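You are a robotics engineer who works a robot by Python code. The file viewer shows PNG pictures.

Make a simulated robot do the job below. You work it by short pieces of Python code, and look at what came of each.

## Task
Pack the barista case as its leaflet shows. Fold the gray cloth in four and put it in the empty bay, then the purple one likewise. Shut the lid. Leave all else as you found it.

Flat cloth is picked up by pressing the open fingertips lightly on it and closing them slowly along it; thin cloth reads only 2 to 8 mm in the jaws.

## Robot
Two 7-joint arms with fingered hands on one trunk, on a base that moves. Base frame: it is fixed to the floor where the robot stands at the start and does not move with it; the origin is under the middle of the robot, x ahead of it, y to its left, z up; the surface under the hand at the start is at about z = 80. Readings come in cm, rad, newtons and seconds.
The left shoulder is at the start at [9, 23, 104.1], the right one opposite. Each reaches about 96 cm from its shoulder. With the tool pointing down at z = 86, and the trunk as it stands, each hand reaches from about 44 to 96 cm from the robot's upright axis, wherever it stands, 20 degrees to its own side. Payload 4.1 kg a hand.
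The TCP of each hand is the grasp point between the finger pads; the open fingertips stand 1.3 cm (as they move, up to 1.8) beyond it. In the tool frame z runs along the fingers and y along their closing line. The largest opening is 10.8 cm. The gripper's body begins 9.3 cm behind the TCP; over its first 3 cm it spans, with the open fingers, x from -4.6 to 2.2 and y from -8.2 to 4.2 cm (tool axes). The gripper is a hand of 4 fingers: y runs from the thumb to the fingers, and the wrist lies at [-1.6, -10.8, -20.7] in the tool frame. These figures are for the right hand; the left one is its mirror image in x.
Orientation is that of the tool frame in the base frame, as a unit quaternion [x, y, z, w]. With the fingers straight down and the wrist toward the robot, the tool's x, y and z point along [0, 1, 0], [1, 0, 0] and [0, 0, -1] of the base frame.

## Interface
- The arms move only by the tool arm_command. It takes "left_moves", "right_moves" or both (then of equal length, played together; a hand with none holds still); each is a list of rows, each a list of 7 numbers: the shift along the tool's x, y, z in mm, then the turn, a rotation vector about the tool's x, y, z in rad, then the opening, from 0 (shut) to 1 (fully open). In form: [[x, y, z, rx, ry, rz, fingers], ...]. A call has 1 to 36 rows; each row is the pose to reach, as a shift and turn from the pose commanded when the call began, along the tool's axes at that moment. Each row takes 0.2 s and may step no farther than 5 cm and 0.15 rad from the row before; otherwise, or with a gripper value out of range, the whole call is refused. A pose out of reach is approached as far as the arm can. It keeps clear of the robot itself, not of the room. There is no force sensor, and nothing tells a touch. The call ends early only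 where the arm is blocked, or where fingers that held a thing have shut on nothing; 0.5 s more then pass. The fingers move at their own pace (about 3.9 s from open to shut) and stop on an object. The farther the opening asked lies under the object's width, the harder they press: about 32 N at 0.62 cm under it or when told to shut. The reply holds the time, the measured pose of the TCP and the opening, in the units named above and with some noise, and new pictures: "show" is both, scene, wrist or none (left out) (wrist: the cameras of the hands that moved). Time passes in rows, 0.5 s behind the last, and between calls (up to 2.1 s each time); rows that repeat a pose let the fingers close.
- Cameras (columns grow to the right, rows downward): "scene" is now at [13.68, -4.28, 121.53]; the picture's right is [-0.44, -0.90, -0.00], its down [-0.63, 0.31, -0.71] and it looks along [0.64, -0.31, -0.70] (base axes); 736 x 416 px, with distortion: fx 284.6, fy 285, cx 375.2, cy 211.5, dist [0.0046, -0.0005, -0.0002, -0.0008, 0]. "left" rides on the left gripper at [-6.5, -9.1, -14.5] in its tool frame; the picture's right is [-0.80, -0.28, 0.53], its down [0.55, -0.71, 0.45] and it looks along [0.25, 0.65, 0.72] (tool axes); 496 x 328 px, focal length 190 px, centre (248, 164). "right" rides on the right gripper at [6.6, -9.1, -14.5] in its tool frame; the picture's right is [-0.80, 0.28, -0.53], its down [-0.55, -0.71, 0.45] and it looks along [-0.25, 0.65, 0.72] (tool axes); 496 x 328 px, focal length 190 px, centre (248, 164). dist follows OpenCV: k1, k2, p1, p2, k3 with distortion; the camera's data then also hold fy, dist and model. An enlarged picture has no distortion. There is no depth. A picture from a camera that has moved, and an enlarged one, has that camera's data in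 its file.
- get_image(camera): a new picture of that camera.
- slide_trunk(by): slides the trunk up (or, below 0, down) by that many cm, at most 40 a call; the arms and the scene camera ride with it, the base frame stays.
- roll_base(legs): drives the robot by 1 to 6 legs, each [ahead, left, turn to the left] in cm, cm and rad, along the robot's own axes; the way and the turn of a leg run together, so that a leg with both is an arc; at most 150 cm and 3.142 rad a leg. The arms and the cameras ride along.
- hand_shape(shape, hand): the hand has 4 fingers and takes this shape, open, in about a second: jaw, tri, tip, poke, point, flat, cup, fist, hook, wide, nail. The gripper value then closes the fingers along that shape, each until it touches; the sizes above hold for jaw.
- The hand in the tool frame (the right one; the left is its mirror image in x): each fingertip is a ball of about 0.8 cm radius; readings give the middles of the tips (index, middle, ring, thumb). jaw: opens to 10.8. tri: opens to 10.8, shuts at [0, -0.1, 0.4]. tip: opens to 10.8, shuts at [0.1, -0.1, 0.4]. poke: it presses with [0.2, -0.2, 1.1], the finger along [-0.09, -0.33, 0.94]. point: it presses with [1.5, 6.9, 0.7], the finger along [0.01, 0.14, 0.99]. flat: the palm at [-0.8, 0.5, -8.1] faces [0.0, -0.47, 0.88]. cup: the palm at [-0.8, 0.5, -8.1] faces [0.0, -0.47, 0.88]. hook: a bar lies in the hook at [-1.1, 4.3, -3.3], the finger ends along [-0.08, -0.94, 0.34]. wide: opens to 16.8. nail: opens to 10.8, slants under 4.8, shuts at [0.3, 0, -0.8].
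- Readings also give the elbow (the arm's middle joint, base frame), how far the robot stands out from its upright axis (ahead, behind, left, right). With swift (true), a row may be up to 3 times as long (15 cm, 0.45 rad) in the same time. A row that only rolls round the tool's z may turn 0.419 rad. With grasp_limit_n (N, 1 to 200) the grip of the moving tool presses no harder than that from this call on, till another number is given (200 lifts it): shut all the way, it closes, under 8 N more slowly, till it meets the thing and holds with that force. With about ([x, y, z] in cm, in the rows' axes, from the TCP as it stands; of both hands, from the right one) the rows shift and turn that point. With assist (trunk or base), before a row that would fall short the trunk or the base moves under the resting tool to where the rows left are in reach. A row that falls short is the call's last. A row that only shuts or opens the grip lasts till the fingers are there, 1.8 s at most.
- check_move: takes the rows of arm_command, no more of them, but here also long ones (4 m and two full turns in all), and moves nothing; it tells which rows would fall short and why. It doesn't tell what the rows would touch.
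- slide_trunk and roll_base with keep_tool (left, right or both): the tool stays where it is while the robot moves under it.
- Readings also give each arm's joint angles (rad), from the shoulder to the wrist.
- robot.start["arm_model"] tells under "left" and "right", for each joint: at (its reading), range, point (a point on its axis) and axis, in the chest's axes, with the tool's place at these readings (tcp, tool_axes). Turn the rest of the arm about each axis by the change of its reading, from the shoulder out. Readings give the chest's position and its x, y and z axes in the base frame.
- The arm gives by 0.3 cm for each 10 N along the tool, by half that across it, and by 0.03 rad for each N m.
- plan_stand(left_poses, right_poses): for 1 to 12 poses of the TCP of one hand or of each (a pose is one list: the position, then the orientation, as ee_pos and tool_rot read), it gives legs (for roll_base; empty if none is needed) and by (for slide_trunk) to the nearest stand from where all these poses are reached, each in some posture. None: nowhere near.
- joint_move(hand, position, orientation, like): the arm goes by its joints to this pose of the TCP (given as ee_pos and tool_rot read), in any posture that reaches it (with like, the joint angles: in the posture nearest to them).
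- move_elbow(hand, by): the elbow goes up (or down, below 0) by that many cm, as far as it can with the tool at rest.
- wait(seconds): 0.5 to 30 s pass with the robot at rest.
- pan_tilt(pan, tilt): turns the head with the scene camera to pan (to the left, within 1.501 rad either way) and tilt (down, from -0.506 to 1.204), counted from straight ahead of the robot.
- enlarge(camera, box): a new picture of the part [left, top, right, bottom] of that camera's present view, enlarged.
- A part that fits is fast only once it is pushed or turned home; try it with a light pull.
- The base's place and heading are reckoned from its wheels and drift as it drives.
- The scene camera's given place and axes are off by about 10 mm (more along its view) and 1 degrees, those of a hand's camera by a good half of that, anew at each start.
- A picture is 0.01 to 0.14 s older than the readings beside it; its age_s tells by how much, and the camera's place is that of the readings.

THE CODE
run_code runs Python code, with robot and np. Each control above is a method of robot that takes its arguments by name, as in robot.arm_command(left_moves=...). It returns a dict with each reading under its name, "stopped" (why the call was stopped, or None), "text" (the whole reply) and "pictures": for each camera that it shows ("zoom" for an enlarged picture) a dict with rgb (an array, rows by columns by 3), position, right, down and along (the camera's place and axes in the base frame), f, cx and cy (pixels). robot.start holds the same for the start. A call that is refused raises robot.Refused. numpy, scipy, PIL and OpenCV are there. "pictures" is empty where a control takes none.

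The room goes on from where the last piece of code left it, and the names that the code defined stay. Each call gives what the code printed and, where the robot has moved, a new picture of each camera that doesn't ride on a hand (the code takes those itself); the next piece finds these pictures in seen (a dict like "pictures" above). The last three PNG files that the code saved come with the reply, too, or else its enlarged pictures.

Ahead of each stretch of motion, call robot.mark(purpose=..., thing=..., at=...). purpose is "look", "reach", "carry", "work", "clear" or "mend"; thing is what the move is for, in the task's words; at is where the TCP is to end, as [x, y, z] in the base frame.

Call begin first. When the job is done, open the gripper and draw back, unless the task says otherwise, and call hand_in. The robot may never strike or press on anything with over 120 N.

Request:
begin()

```text
The code runs in /workdir/runs/start0.
clock: 0.0
left_ee_pos: [64.47, -5.16, 105.28]
left_tool_rot: [0.707, 0.707, 0.001, -0.001]
left_grip_width: 10.76
left_shape: jaw
left_fingertips: [[-0.92, 6.05, 0.36], [0.99, 6.18, 0.4], [2.89, 6.2, -0.02], [0.65, -6.17, 0.27]]
left_joint angles: [1.951, 0.63, -1.246, 1.33, -1.752, 1.527, -2.019]
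left_elbow: [43.2, 27.8, 121.0]
right_ee_pos: [40.5, -54.06, 102.22]
right_tool_rot: [0.707, 0.707, 0.001, 0.001]
right_grip_width: 10.79
right_shape: jaw
right_fingertips: [[0.88, 6.14, 0.4], [-0.96, 6.11, 0.43], [-2.84, 6.3, 0.08], [-0.75, -6.07, 0.26]]
right_joint angles: [0.789, 2.459, -1.005, 1.901, -0.714, 0.77, 2.798]
right_elbow: [-3.8, -51.3, 125.7]
trunk travel left (down, up): [-51.9, 42.1]
robot x, y, heading: [0.02, -0.2, 0.0]
stands out: [73.0, 29.0, 34.0, 67.0]
chest position: [0.3, -0.2, 101.22]
chest axes: [[1.0, 0.0001, -0.003], [0.0, 1.0, 0.002], [0.003, -0.002, 1.0]]
head pan, tilt: [-0.452, 0.777]
at 0 s; pictures: scene
```

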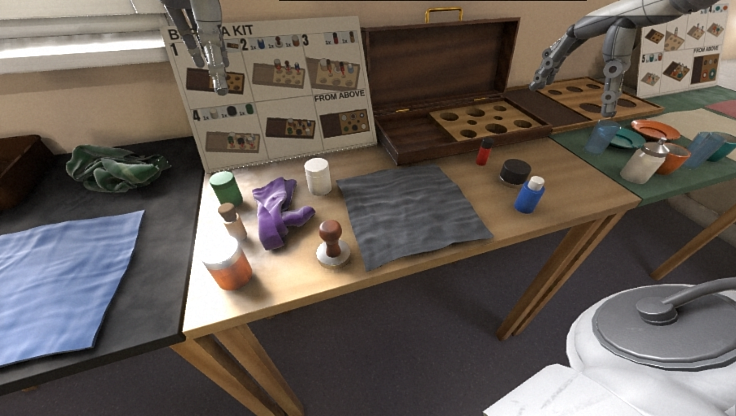

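```python
from PIL import Image
print(robot.start.keys())
print(robot.start['arm_model'])
def save(p,name,scale=1):
    im=Image.fromarray(np.asarray(p['rgb']).astype('uint8'))
    if scale!=1: im=im.resize((int(im.width*scale),int(im.height*scale)),Image.LANCZOS)
    im.save(name)
def zoom(cam,box,name=None):
    r=robot.enlarge(camera=cam,box=box)
    p=r['pictures']['zoom']
    if name: save(p,name)
    return p
z1=zoom('scene',[155,5,385,175],'z1.png')
z2=zoom('scene',[350,0,580,175],'z2.png')
z3=zoom('scene',[190,130,400,310],'z3.png')
print({k:(v if k!='rgb' else v.shape) for k,v in z1.items()})
```

```text
dict_keys(['stopped', 'text', 'clock', 'left_ee_pos', 'left_tool_rot', 'left_grip_width', 'left_shape', 'left_fingertips', 'left_joint angles', 'left_elbow', 'right_ee_pos', 'right_tool_rot', 'right_grip_width', 'right_shape', 'right_fingertips', 'right_joint angles', 'right_elbow', 'trunk travel left (down, up)', 'robot x, y, heading', 'stands out', 'chest position', 'chest axes', 'head pan, tilt', 'pictures', 'arm_model'])
{'left': {'at': [1.95163, 0.63024, -1.24599, 1.33046, -1.75283, 1.52769, -2.01917], 'range': [[-1.15192, 2.96706], [-0.40143, 2.56563], [-2.56563, 2.56563], [0.03491, 2.51327], [-2.86234, 2.86234], [-2.00713, 2.00713], [-3.00197, 3.00197]], 'point': [[6.7, 16.76, 0.02], [8.71, 23.25, 2.86], [18.78, 25.62, 7.84], [42.81, 28.08, 19.88], [49.28, 19.93, 23.54], [52.92, -3.1, 25.13], [56.25, -3.11, 20.75]], 'axis': [[0.0009, -0.9559, -0.2937], [-0.3743, -0.2726, 0.8863], [-0.8769, -0.2067, -0.4339], [0.451, -0.0416, -0.8916], [-0.3701, 0.9003, -0.2292], [0.7171, 0.4337, 0.5456], [-0.606, 0.0013, 0.7955]], 'slides': [False, False, False, False, False, False, False], 'tcp': [63.84, -4.75, 4.49], 'tool_axes': [[0.0007, 1.0, -0.0012], [1.0, -0.0006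, 0.0052], [0.0052, -0.0012, -1.0]]}, 'right': {'at': [0.78837, 2.45882, -1.00583, 1.90031, -0.71419, 0.77039, 2.79724], 'range': [[-1.15192, 2.96706], [-0.40143, 2.56563], [-2.56563, 2.56563], [0.03491, 2.51327], [-2.86234, 2.86234], [-2.00713, 2.00713], [-3.00197, 3.00197]], 'point': [[6.7, -16.37, 0.08], [8.24, -23.54, 0.71], [3.7, -31.32, 7.83], [-4.13, -51.02, 24.54], [5.68, -56.03, 24.62], [28.91, -55.2, 22.1], [32.25, -55.22, 17.73]], 'axis': [[-0.0009, -0.9548, 0.2974], [-0.703, -0.2109, -0.6792], [-0.3953, -0.678, 0.6197], [0.2773, 0.5551, 0.7842], [0.9565, -0.2366, -0.1708], [0.269, 0.9418, 0.2018], [0.6077, -0.0033, -0.7942]], 'slides': [False, False, False, False, False, False, False], 'tcp': [39.89, -53.67, 1.48], 'tool_axes': [[0.0009, 1.0, -0.0036], [1.0, -0.0008, 0.0074], [0.0074, -0.0036, -1.0]]}}
{'position': array([ 13.68,  -4.28, 121.53]), 'right': array([-4.369e-01, -8.995e-01, -5.000e-04]), 'down': array([-0.6325,  0.3076, -0.7109]), 'along': array([ 0.6396, -0.3103, -0.7033]), 'f': 698.8, 'cx': 624.9, 'cy': 504.9, 'age_s': 0.084, 'rgb': (416, 736, 3)}
at 0 s; pictures: z1.png, z2.png, z3.png
```

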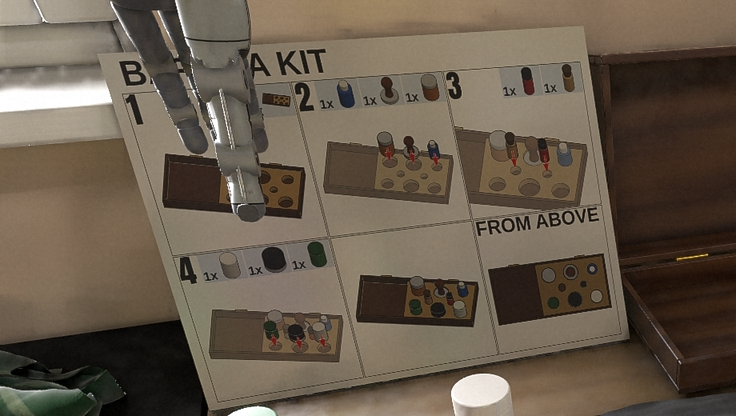

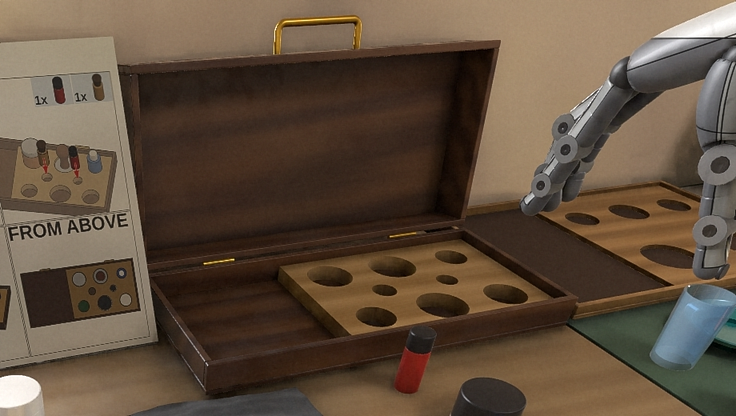

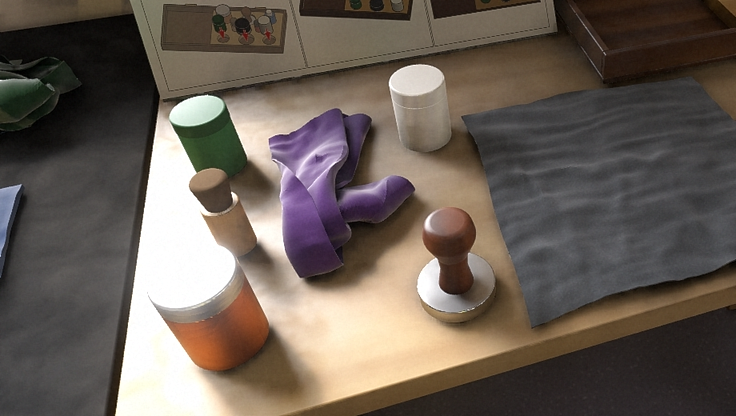

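```python
z1=zoom('scene',[235,22,365,100],'z1.png')
z2=zoom('scene',[185,95,305,165],'z2.png')
z3=zoom('scene',[295,85,385,145],'z3.png')
```

```text
at 0 s; pictures: z1.png, z2.png, z3.png
```

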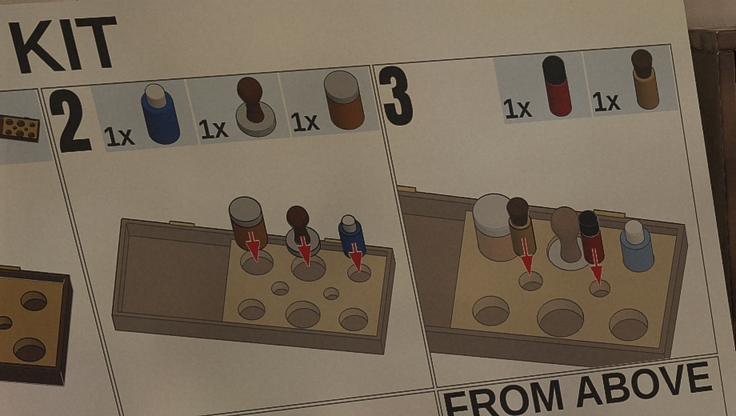

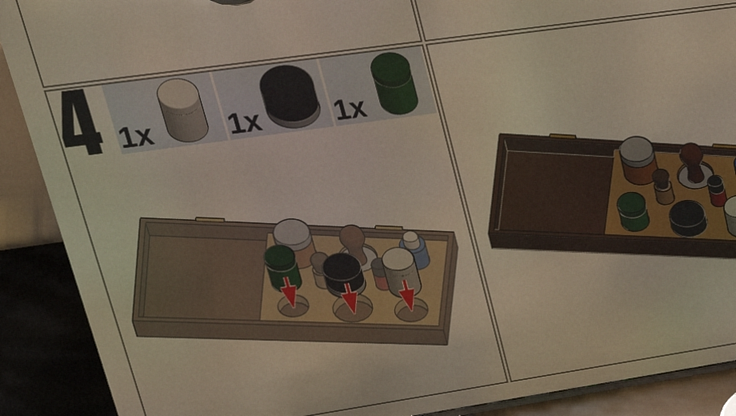

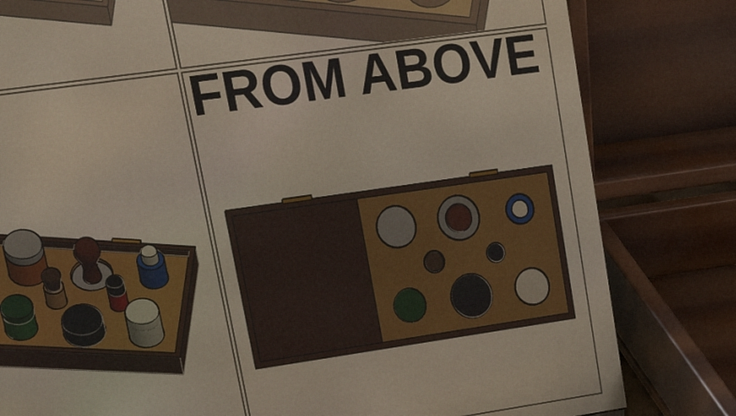

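```python
P0={}
for c in ['scene','left','right']:
    r=robot.get_image(camera=c)
    P0[c]=r['pictures'][c]
    print(c,{k:(v if k!='rgb' else v.shape) for k,v in P0[c].items()})
save(P0['left'],'l.png',2); save(P0['right'],'r.png',2); save(P0['scene'],'s.png',2)
```

```text
scene {'position': array([ 13.68,  -4.28, 121.53]), 'right': array([-4.369e-01, -8.995e-01, -5.000e-04]), 'down': array([-0.6325,  0.3076, -0.7109]), 'along': array([ 0.6396, -0.3103, -0.7033]), 'f': 284.6, 'cx': 375.2, 'cy': 211.5, 'fy': 285.0, 'dist': array([ 0.0046, -0.0005, -0.0002, -0.0008,  0.    ]), 'model': 'radial', 'age_s': 0.084, 'rgb': (416, 736, 3)}
left {'position': array([ 55.35, -11.75, 119.69]), 'right': array([-0.2832, -0.7976, -0.5326]), 'down': array([-0.7057,  0.5494, -0.4474]), 'along': array([ 0.6494,  0.2491, -0.7184]), 'f': 189.8, 'cx': 248.0, 'cy': 164.0, 'age_s': 0.109, 'rgb': (328, 496, 3)}
right {'position': array([ 31.23, -47.56, 116.67]), 'right': array([ 0.2816, -0.7968,  0.5346]), 'down': array([-0.7052, -0.5496, -0.4478]), 'along': array([ 0.6506, -0.2509, -0.7167]), 'f': 189.8, 'cx': 248.0, 'cy': 164.0, 'age_s': 0.082, 'rgb': (328, 496, 3)}
at 0 s; pictures: l.png, r.png, s.png
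```

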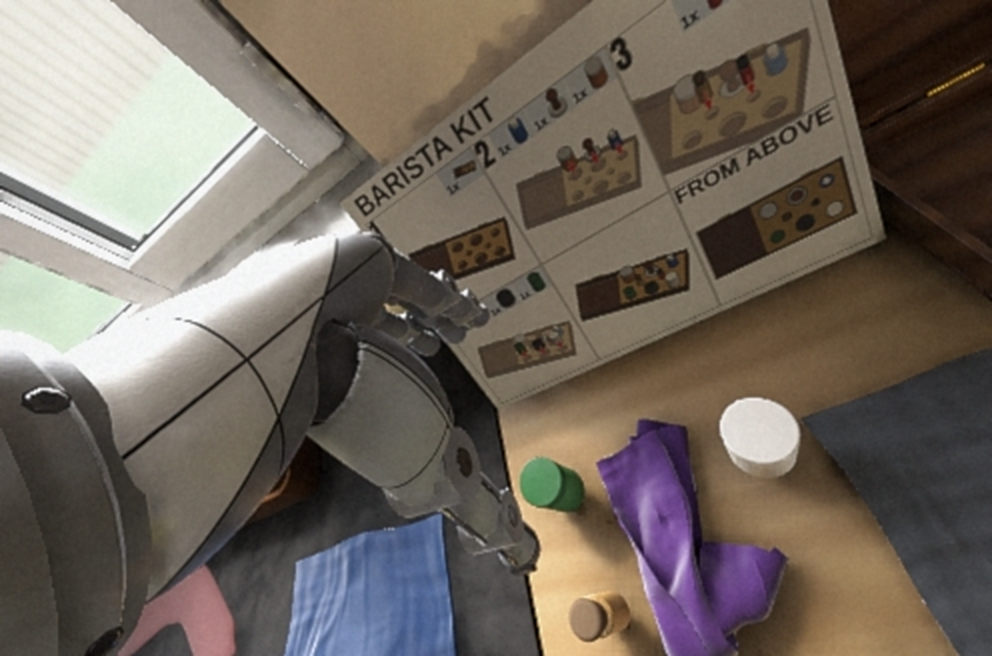

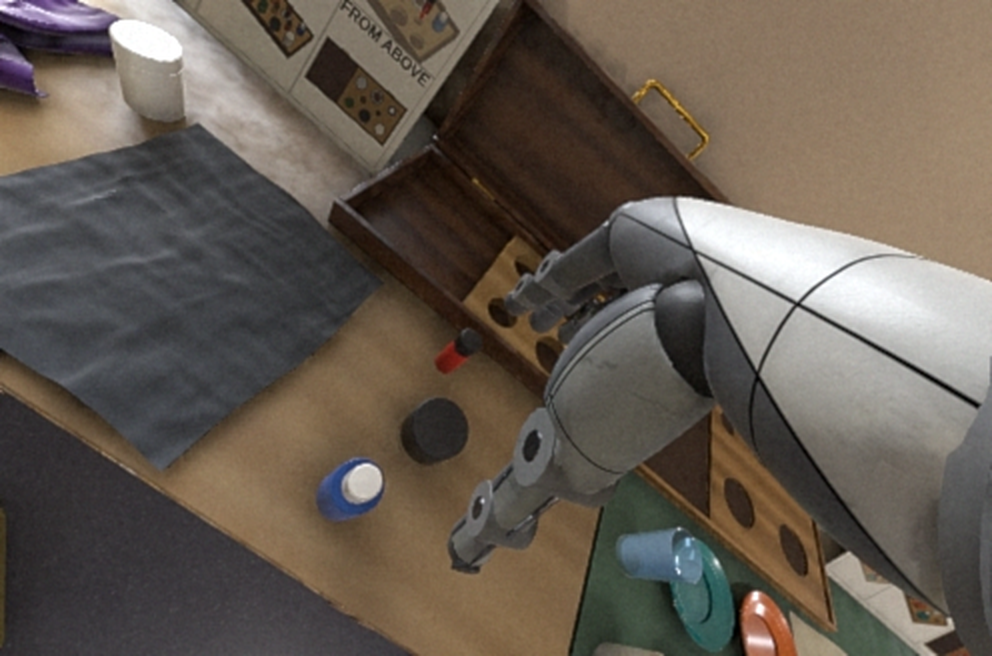

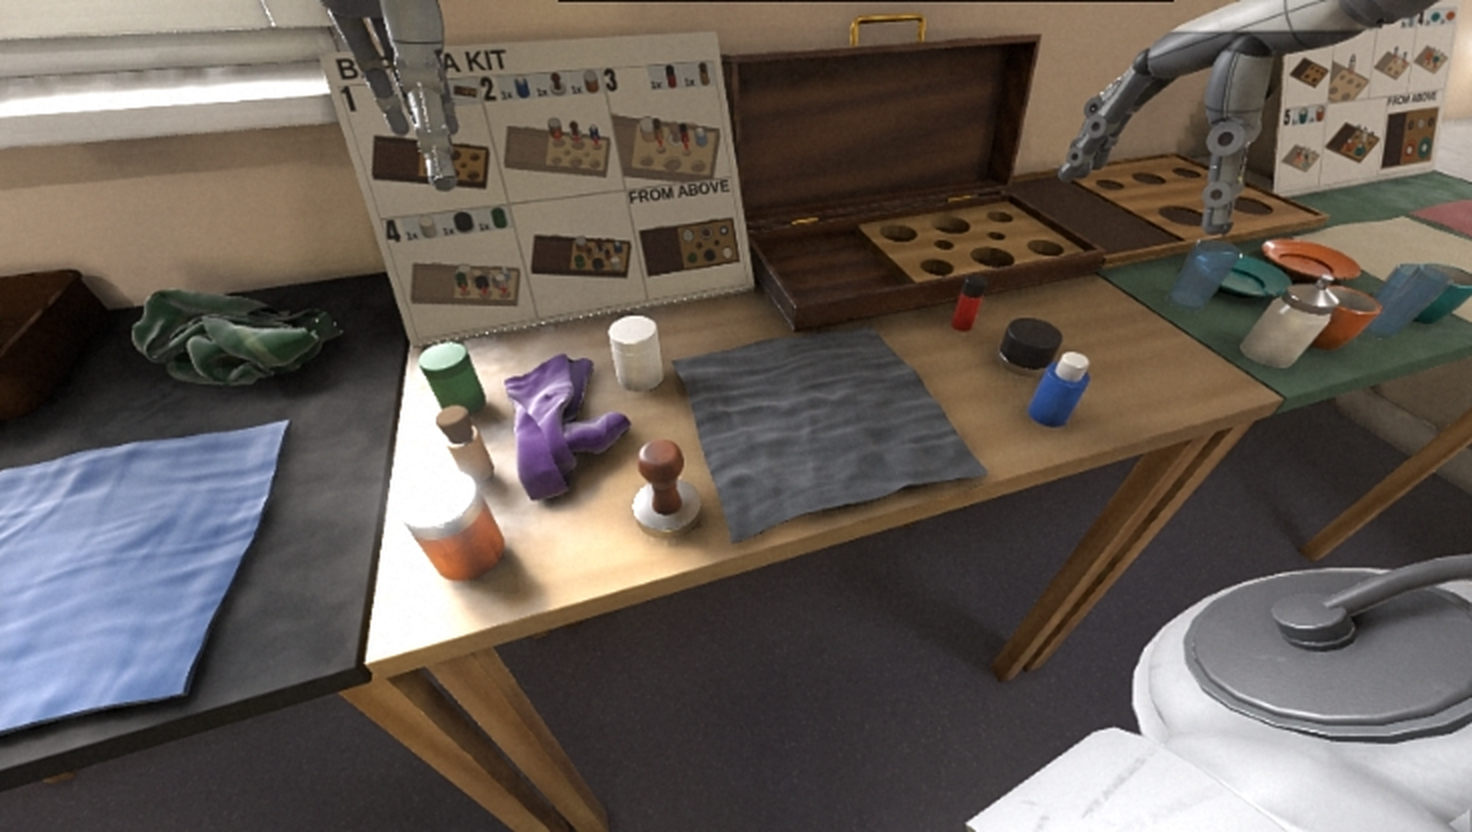

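```python
import cv2
from scipy.spatial.transform import Rotation as R
from scipy.optimize import least_squares
def ray(p,u,v):
    fx=p['f']; fy=p.get('fy',fx)
    x=(u-p['cx'])/fx; y=(v-p['cy'])/fy
    if 'dist' in p:
        K=np.array([[fx,0,p['cx']],[0,fy,p['cy']],[0,0,1.]])
        x,y=cv2.undistortPoints(np.array([[[u,v]]],float),K,np.array(p['dist'],float))[0,0]
    d=x*np.array(p['right'])+y*np.array(p['down'])+np.array(p['along'])
    return np.array(p['position'],float),d/np.linalg.norm(d)
def hit(p,u,v,z):
    o,d=ray(p,u,v); return o+d*(z-o[2])/d[2]
def proj(p,X):
    X=np.asarray(X,float); D=X-np.array(p['position'])
    zz=D@np.array(p['along']); x=D@np.array(p['right'])/zz; y=D@np.array(p['down'])/zz
    if 'dist' in p:
        k1,k2,p1,p2,k3=p['dist']; r2=x*x+y*y; k=1+k1*r2+k2*r2*r2+k3*r2**3
        x,y=x*k+2*p1*x*y+p2*(r2+2*x*x), y*k+p1*(r2+2*y*y)+2*p2*x*y
    return np.stack([p['cx']+p['f']*x,p['cy']+p.get('fy',p['f'])*y],-1)
def tri(*obs):
    A=np.zeros((3,3));b=np.zeros(3);rs=[]
    for p,u,v in obs:
        o,d=ray(p,u,v);M=np.eye(3)-np.outer(d,d);A+=M;b+=M@o;rs.append((o,M))
    X=np.linalg.solve(A,b)
    return X.round(2),[round(float(np.linalg.norm(M@(X-o))),2) for o,M in rs]
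def ortho(p,z,x0,x1,y0,y1,s=10,grid=5,name=None):
    # image: up=+x, left=+y
    H=int((x1-x0)*s);W=int((y1-y0)*s)
    xs=x1-(np.arange(H))/s; ys=y1-(np.arange(W))/s
    X=np.stack(list(np.meshgrid(xs,ys,indexing='ij'))+[np.full((H,W),z)],-1)
    uv=proj(p,X).astype('float32')
    im=cv2.remap(np.asarray(p['rgb']).astype('uint8'),uv[...,0],uv[...,1],cv2.INTER_CUBIC)
    if grid:
        ov=im.copy()
        for x in np.arange(np.ceil(x0/grid)*grid,x1,grid):
            r=int((x1-x)*s); cv2.line(ov,(0,r),(W,r),(0,255,255),1)
        for y in np.arange(np.ceil(y0/grid)*grid,y1,grid):
            c=int((y1-y)*s); cv2.line(ov,(c,0),(c,H),(0,255,255),1)
        im=cv2.addWeighted(ov,0.25,im,0.75,0)
        for x in np.arange(np.ceil(x0/grid)*grid,x1,grid):
            cv2.putText(im,'%g'%x,(0,int((x1-x)*s)),0,0.4,(255,255,0),1)
        for y in np.arange(np.ceil(y0/grid)*grid,y1,grid):
            cv2.putText(im,'%g'%y,(int((y1-y)*s),12),0,0.4,(255,255,0),1)
    if name: Image.fromarray(im).save(name)
    return im
S,L,Rr=P0['scene'],P0['left'],P0['right']
print('gray far-left',tri((S,337,180),(L,402,208.5),(Rr,99,62)))
print('gray far-right',tri((S,437,165),(Rr,191,141)))
print('gray near-right',tri((S,493,237),(Rr,82,235)))
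print('white top',tri((S,317,164.5),(L,380,215),(Rr,73,19)))
print('blue top',tri((S,536.5,180.5),(Rr,181.5,240.5)))
print('green top',tri((S,221.5,178.5),(L,270.5,241)))
print('leaflet br',tri((S,376.5,145),(L,443,119),(Rr,187,86)))
print('leaflet bl',tri((S,206.5,172.5),(L,250,203)))
print('lid tl',tri((S,362,28),(Rr,263,0)))
ortho(S,80,25,105,-85,25,s=10,name='o.png');
```

```text
gray far-left (array([ 63.93, -19.83,  80.25]), [0.89, 0.71, 0.5])
gray far-right (array([ 61.31, -45.04,  78.5 ]), [0.11, 0.11])
gray near-right (array([ 35.54, -40.69,  79.01]), [0.43, 0.43])
white top (array([ 63.22, -15.69,  86.45]), [0.85, 0.75, 0.56])
blue top (array([ 39.31, -52.85,  85.94]), [0.53, 0.53])
green top (array([67.17,  2.6 , 85.98]), [1.07, 1.07])
leaflet br (array([ 74.06, -35.17,  80.31]), [1.13, 0.93, 0.9])
leaflet bl (array([80.32,  6.82, 79.85]), [1.21, 1.21])
lid tl (array([ 94.42, -39.63, 102.68]), [0.17, 0.17])
at 0 s; pictures: o.png
```

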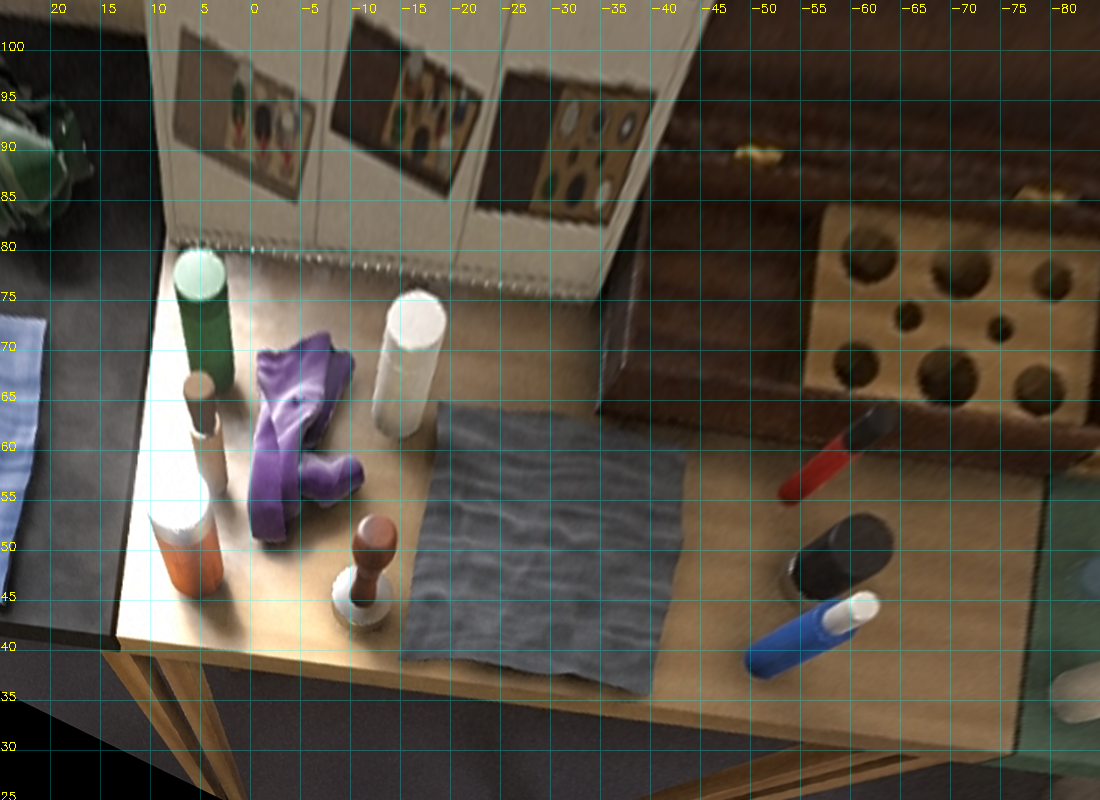

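```python
import time, pickle
SZ={'scene':(736,416),'left':(496,328),'right':(496,328)}
def mosaic(cam,box=None,k=4):
    W,H=SZ[cam]
    if box is None: box=[0,0,W,H]
    base=robot.get_image(camera=cam); bp=base['pictures'][cam]
    tw,th=W/k,H/k
    nx=max(1,int(np.ceil((box[2]-box[0]-4)/(tw-4)))); ny=max(1,int(np.ceil((box[3]-box[1]-4)/(th-4))))
    xs=np.linspace(box[0],max(box[0],box[2]-tw),nx); ys=np.linspace(box[1],max(box[1],box[3]-th),ny)
    xs=np.minimum(xs,W-tw); ys=np.minimum(ys,H-th)
    F=bp['f']*k; cx=(bp['cx']-box[0])*k; cy=(bp['cy']-box[1])*k
    OW,OH=int((box[2]-box[0])*k),int((box[3]-box[1])*k)
    acc=np.zeros((OH,OW,3),'float32'); wt=np.zeros((OH,OW),'float32'); poses=[]
    for y in ys:
        for x in xs:
            z=robot.enlarge(camera=cam,box=[float(x),float(y),float(x+tw),float(y+th)])['pictures']['zoom']
            s=F/z['f']; M=np.array([[s,0,cx-s*z['cx']],[0,s,cy-s*z['cy']]])
            im=z['rgb'].astype('float32'); h,w=im.shape[:2]
            m=np.minimum.outer(np.minimum(np.arange(h)+1,h-np.arange(h)),np.minimum(np.arange(w)+1,w-np.arange(w))).astype('float32').clip(0,10)
            a=cv2.warpAffine(im,M,(OW,OH),flags=cv2.INTER_CUBIC,borderMode=cv2.BORDER_REPLICATE); mm=cv2.warpAffine(m,M,(OW,OH))
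            acc+=a*mm[...,None]; wt+=mm
            poses.append(np.r_[z['position'],z['right'],z['down'],z['along']])
    ps=np.mean(poses,0)
    return dict(rgb=(acc/np.maximum(wt,1e-3)[...,None]).clip(0,255).astype('uint8'),position=ps[:3],right=ps[3:6],down=ps[6:9],along=ps[9:12],f=F,cx=cx,cy=cy,cam=cam,spread=np.ptp(poses,axis=0).max())
t=time.time()
M0={}
M0['scene']=mosaic('scene',[140,0,700,345],5)
M0['left']=mosaic('left',None,4)
M0['right']=mosaic('right',None,4)
print(time.time()-t,[ (m['rgb'].shape,m['spread']) for m in M0.values()])
for c in M0: save(M0[c],'m0_%s.png'%c)
```

```text
26.053911924362183 [((1725, 2800, 3), np.float64(0.0)), ((1312, 1984, 3), np.float64(0.0)), ((1312, 1984, 3), np.float64(0.0))]
at 0 s; pictures: m0_left.png, m0_right.png
```

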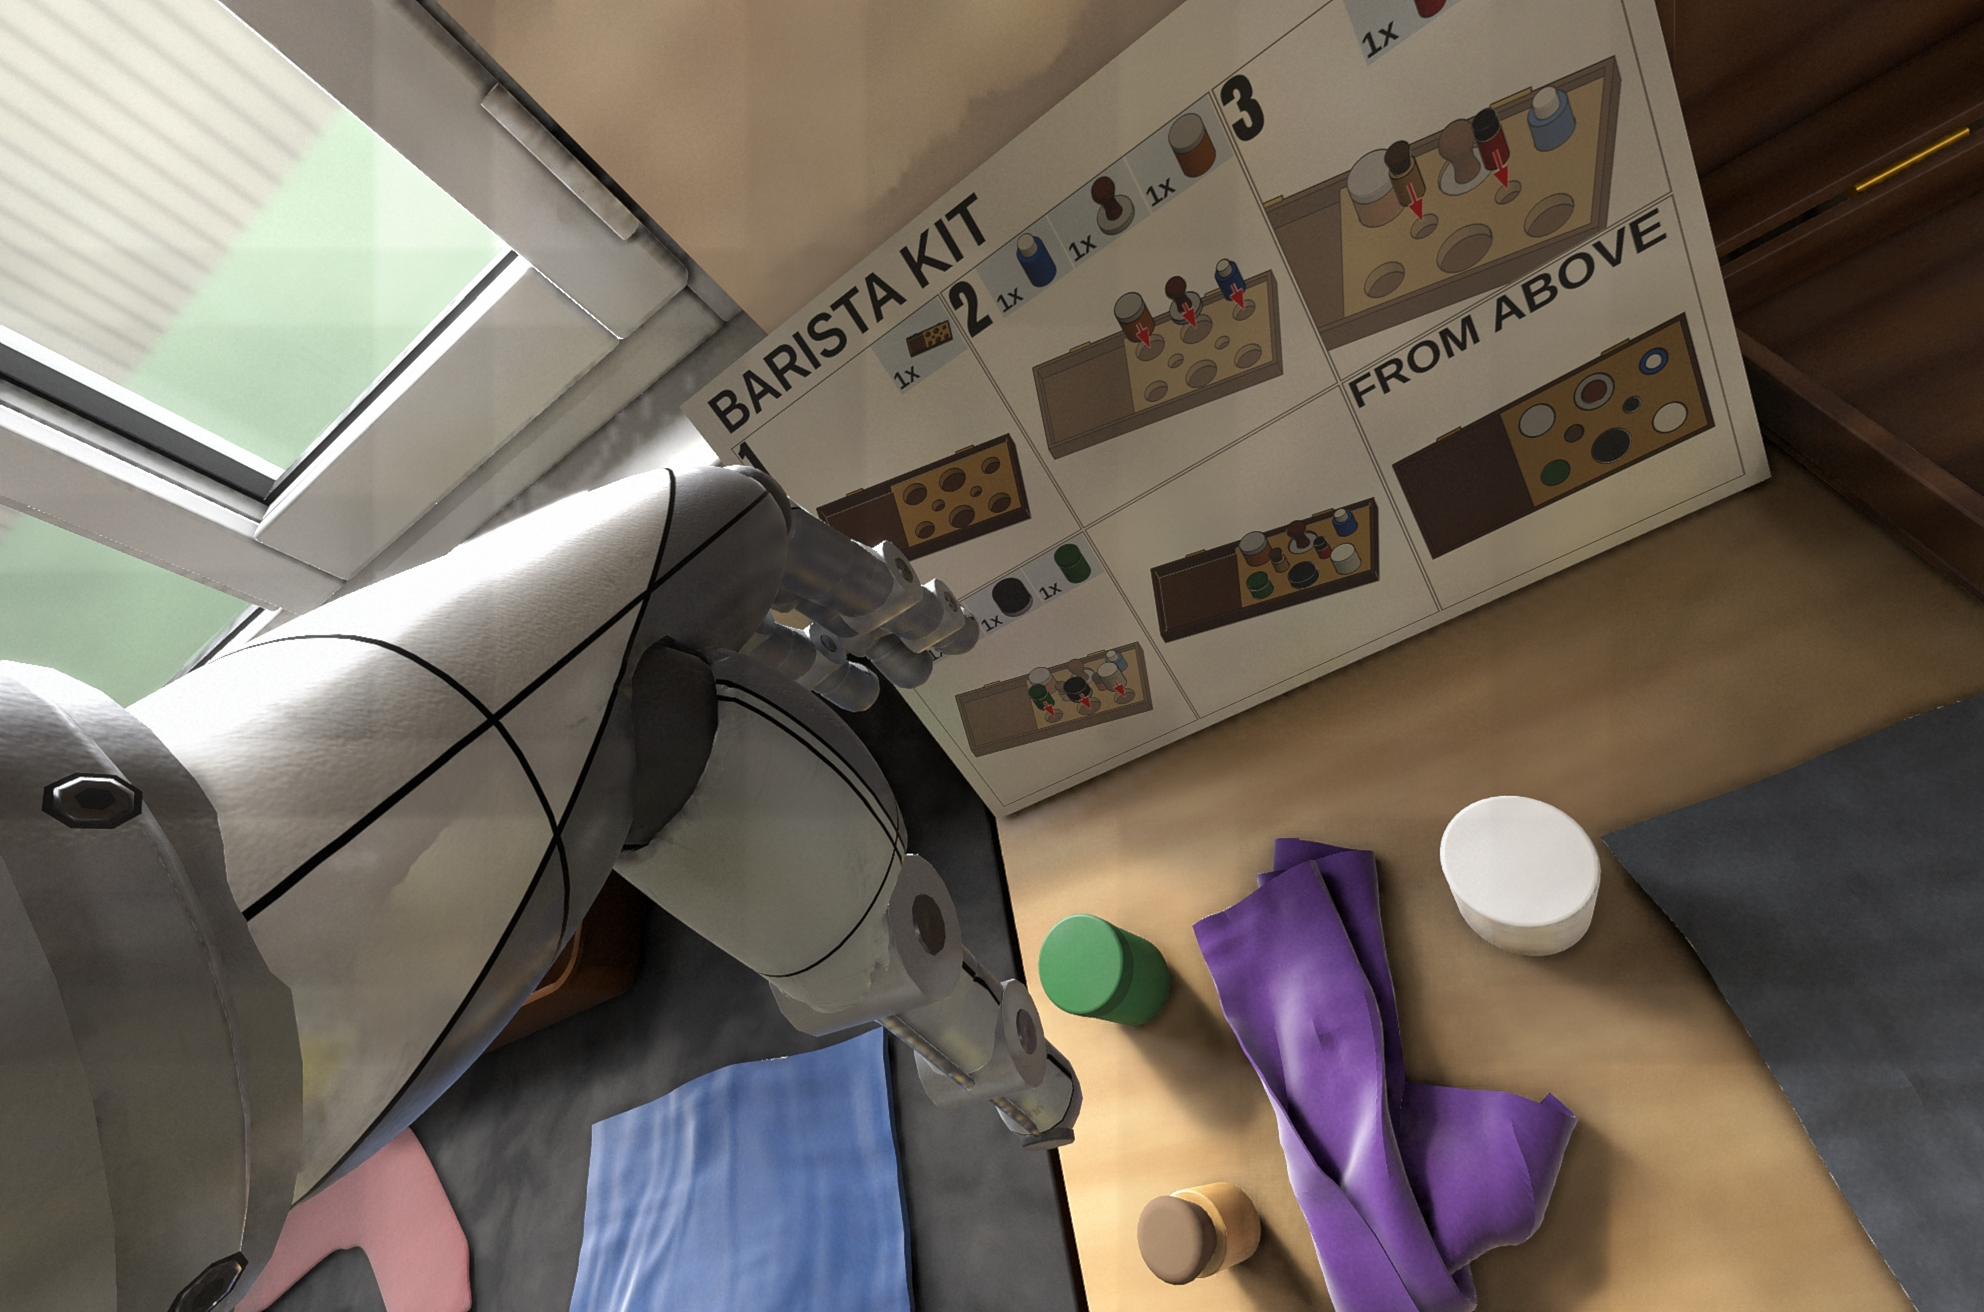

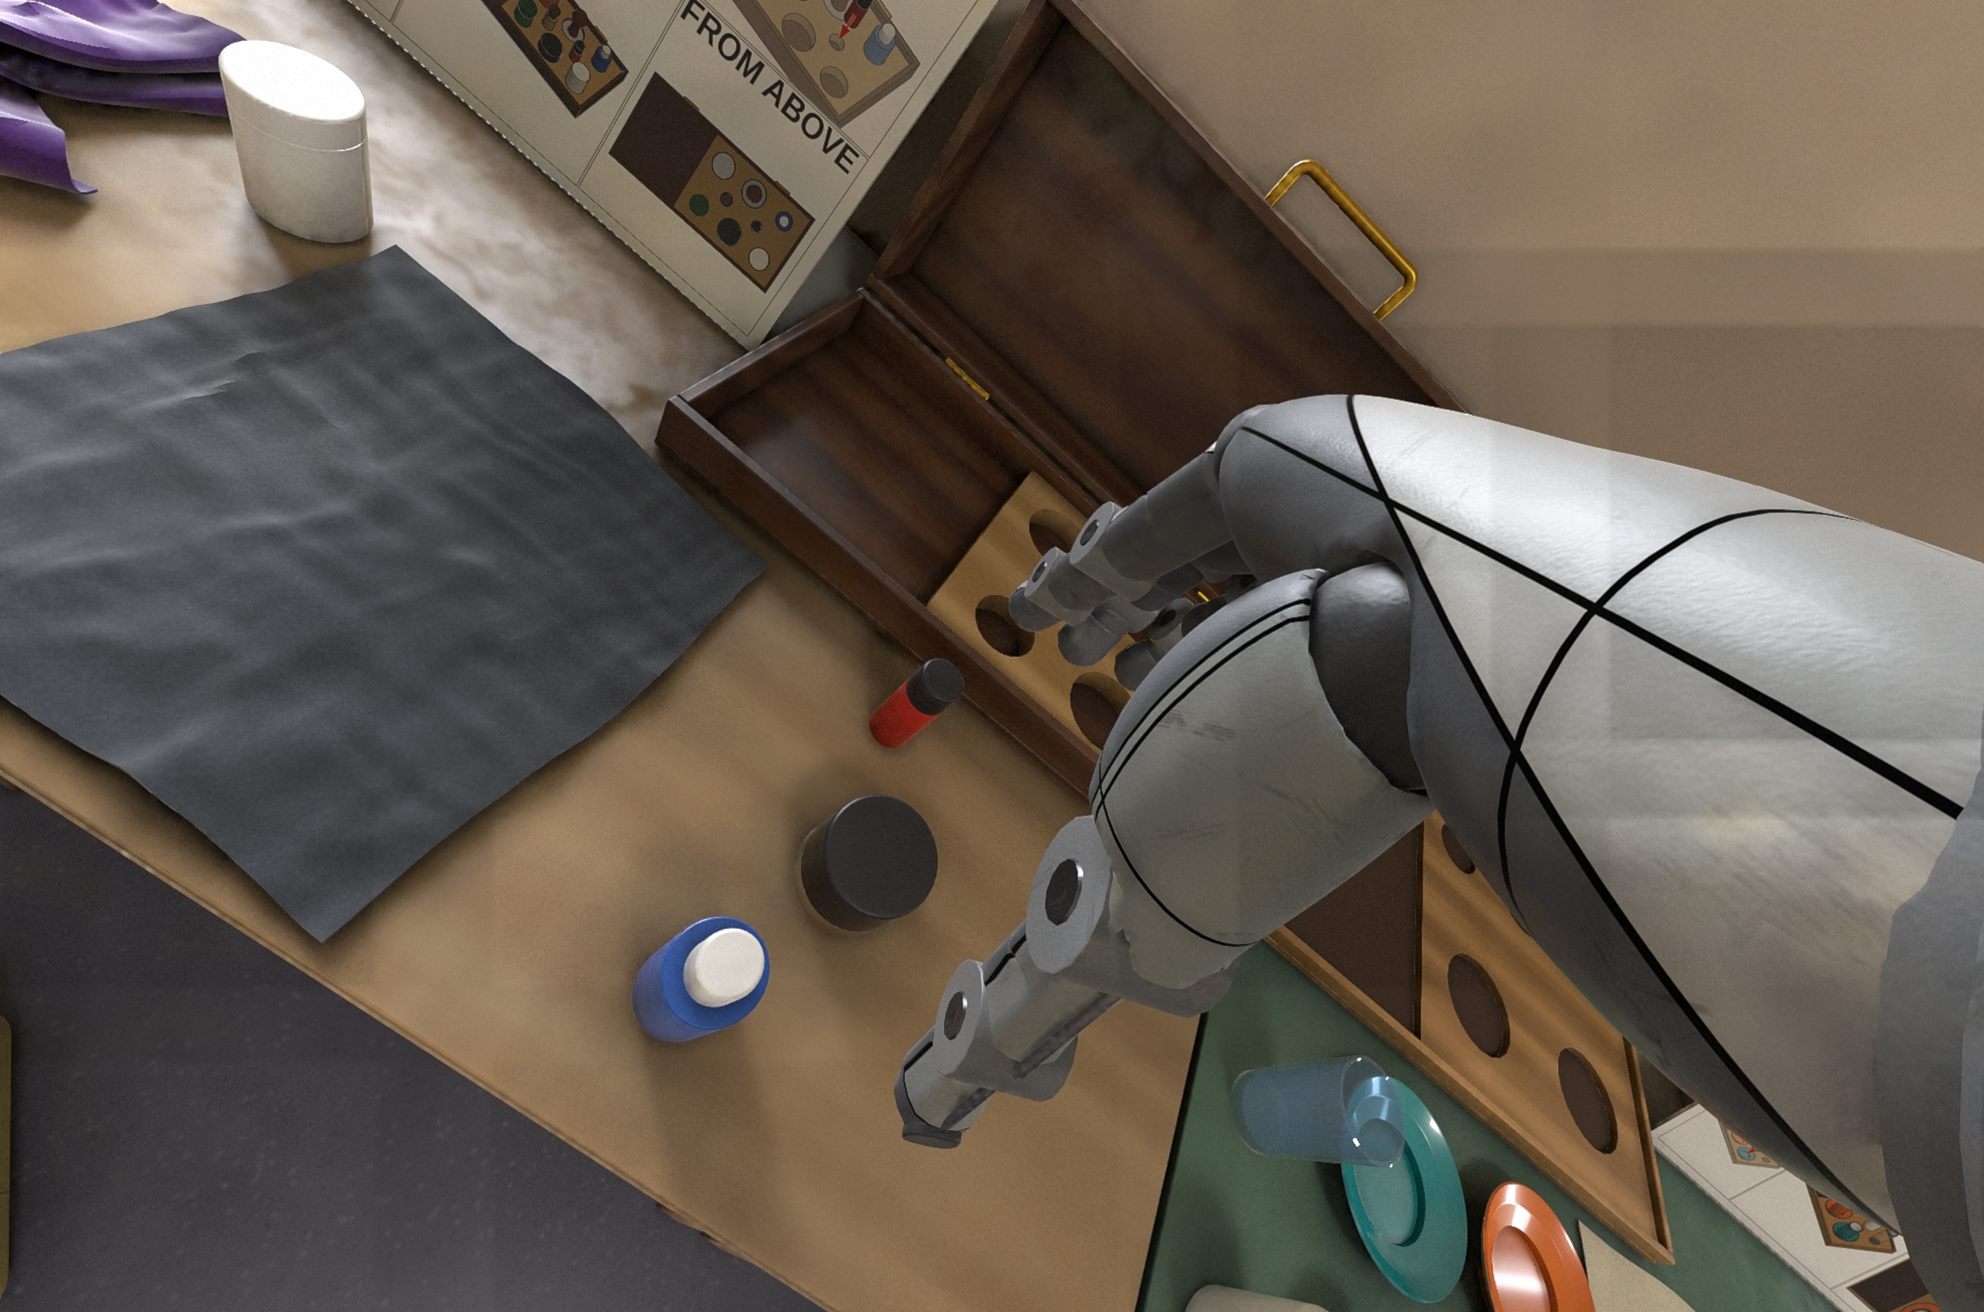

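```python
def crop(p,box,name,scale=1,gain=1.0,grid=100):
    im=p['rgb'][box[1]:box[3],box[0]:box[2]].astype('float32')
    if gain!=1: im=255*(im/255)**(1/gain)
    im=im.clip(0,255).astype('uint8')
    if scale!=1: im=cv2.resize(im,None,fx=scale,fy=scale,interpolation=cv2.INTER_CUBIC)
    im=np.ascontiguousarray(im)
    if grid:
        for x in range(int(np.ceil(box[0]/grid))*grid,box[2],grid):
            c=int((x-box[0]+0.5)*scale-0.5); cv2.line(im,(c,0),(c,10),(0,255,255),1); cv2.putText(im,str(x),(c+2,20),0,0.4,(255,255,0),1)
        for y in range(int(np.ceil(box[1]/grid))*grid,box[3],grid):
            c=int((y-box[1]+0.5)*scale-0.5); cv2.line(im,(0,c),(10,c),(0,255,255),1); cv2.putText(im,str(y),(12,c+4),0,0.4,(255,255,0),1)
    if name: Image.fromarray(im).save(name)
    return im
crop(M0['scene'],[0,0,1500,1725],'a.png',gain=1.2);
crop(M0['scene'],[1000,0,2800,1400],'b.png',gain=1.4);
```

```text
at 0 s; pictures: a.png, b.png
```

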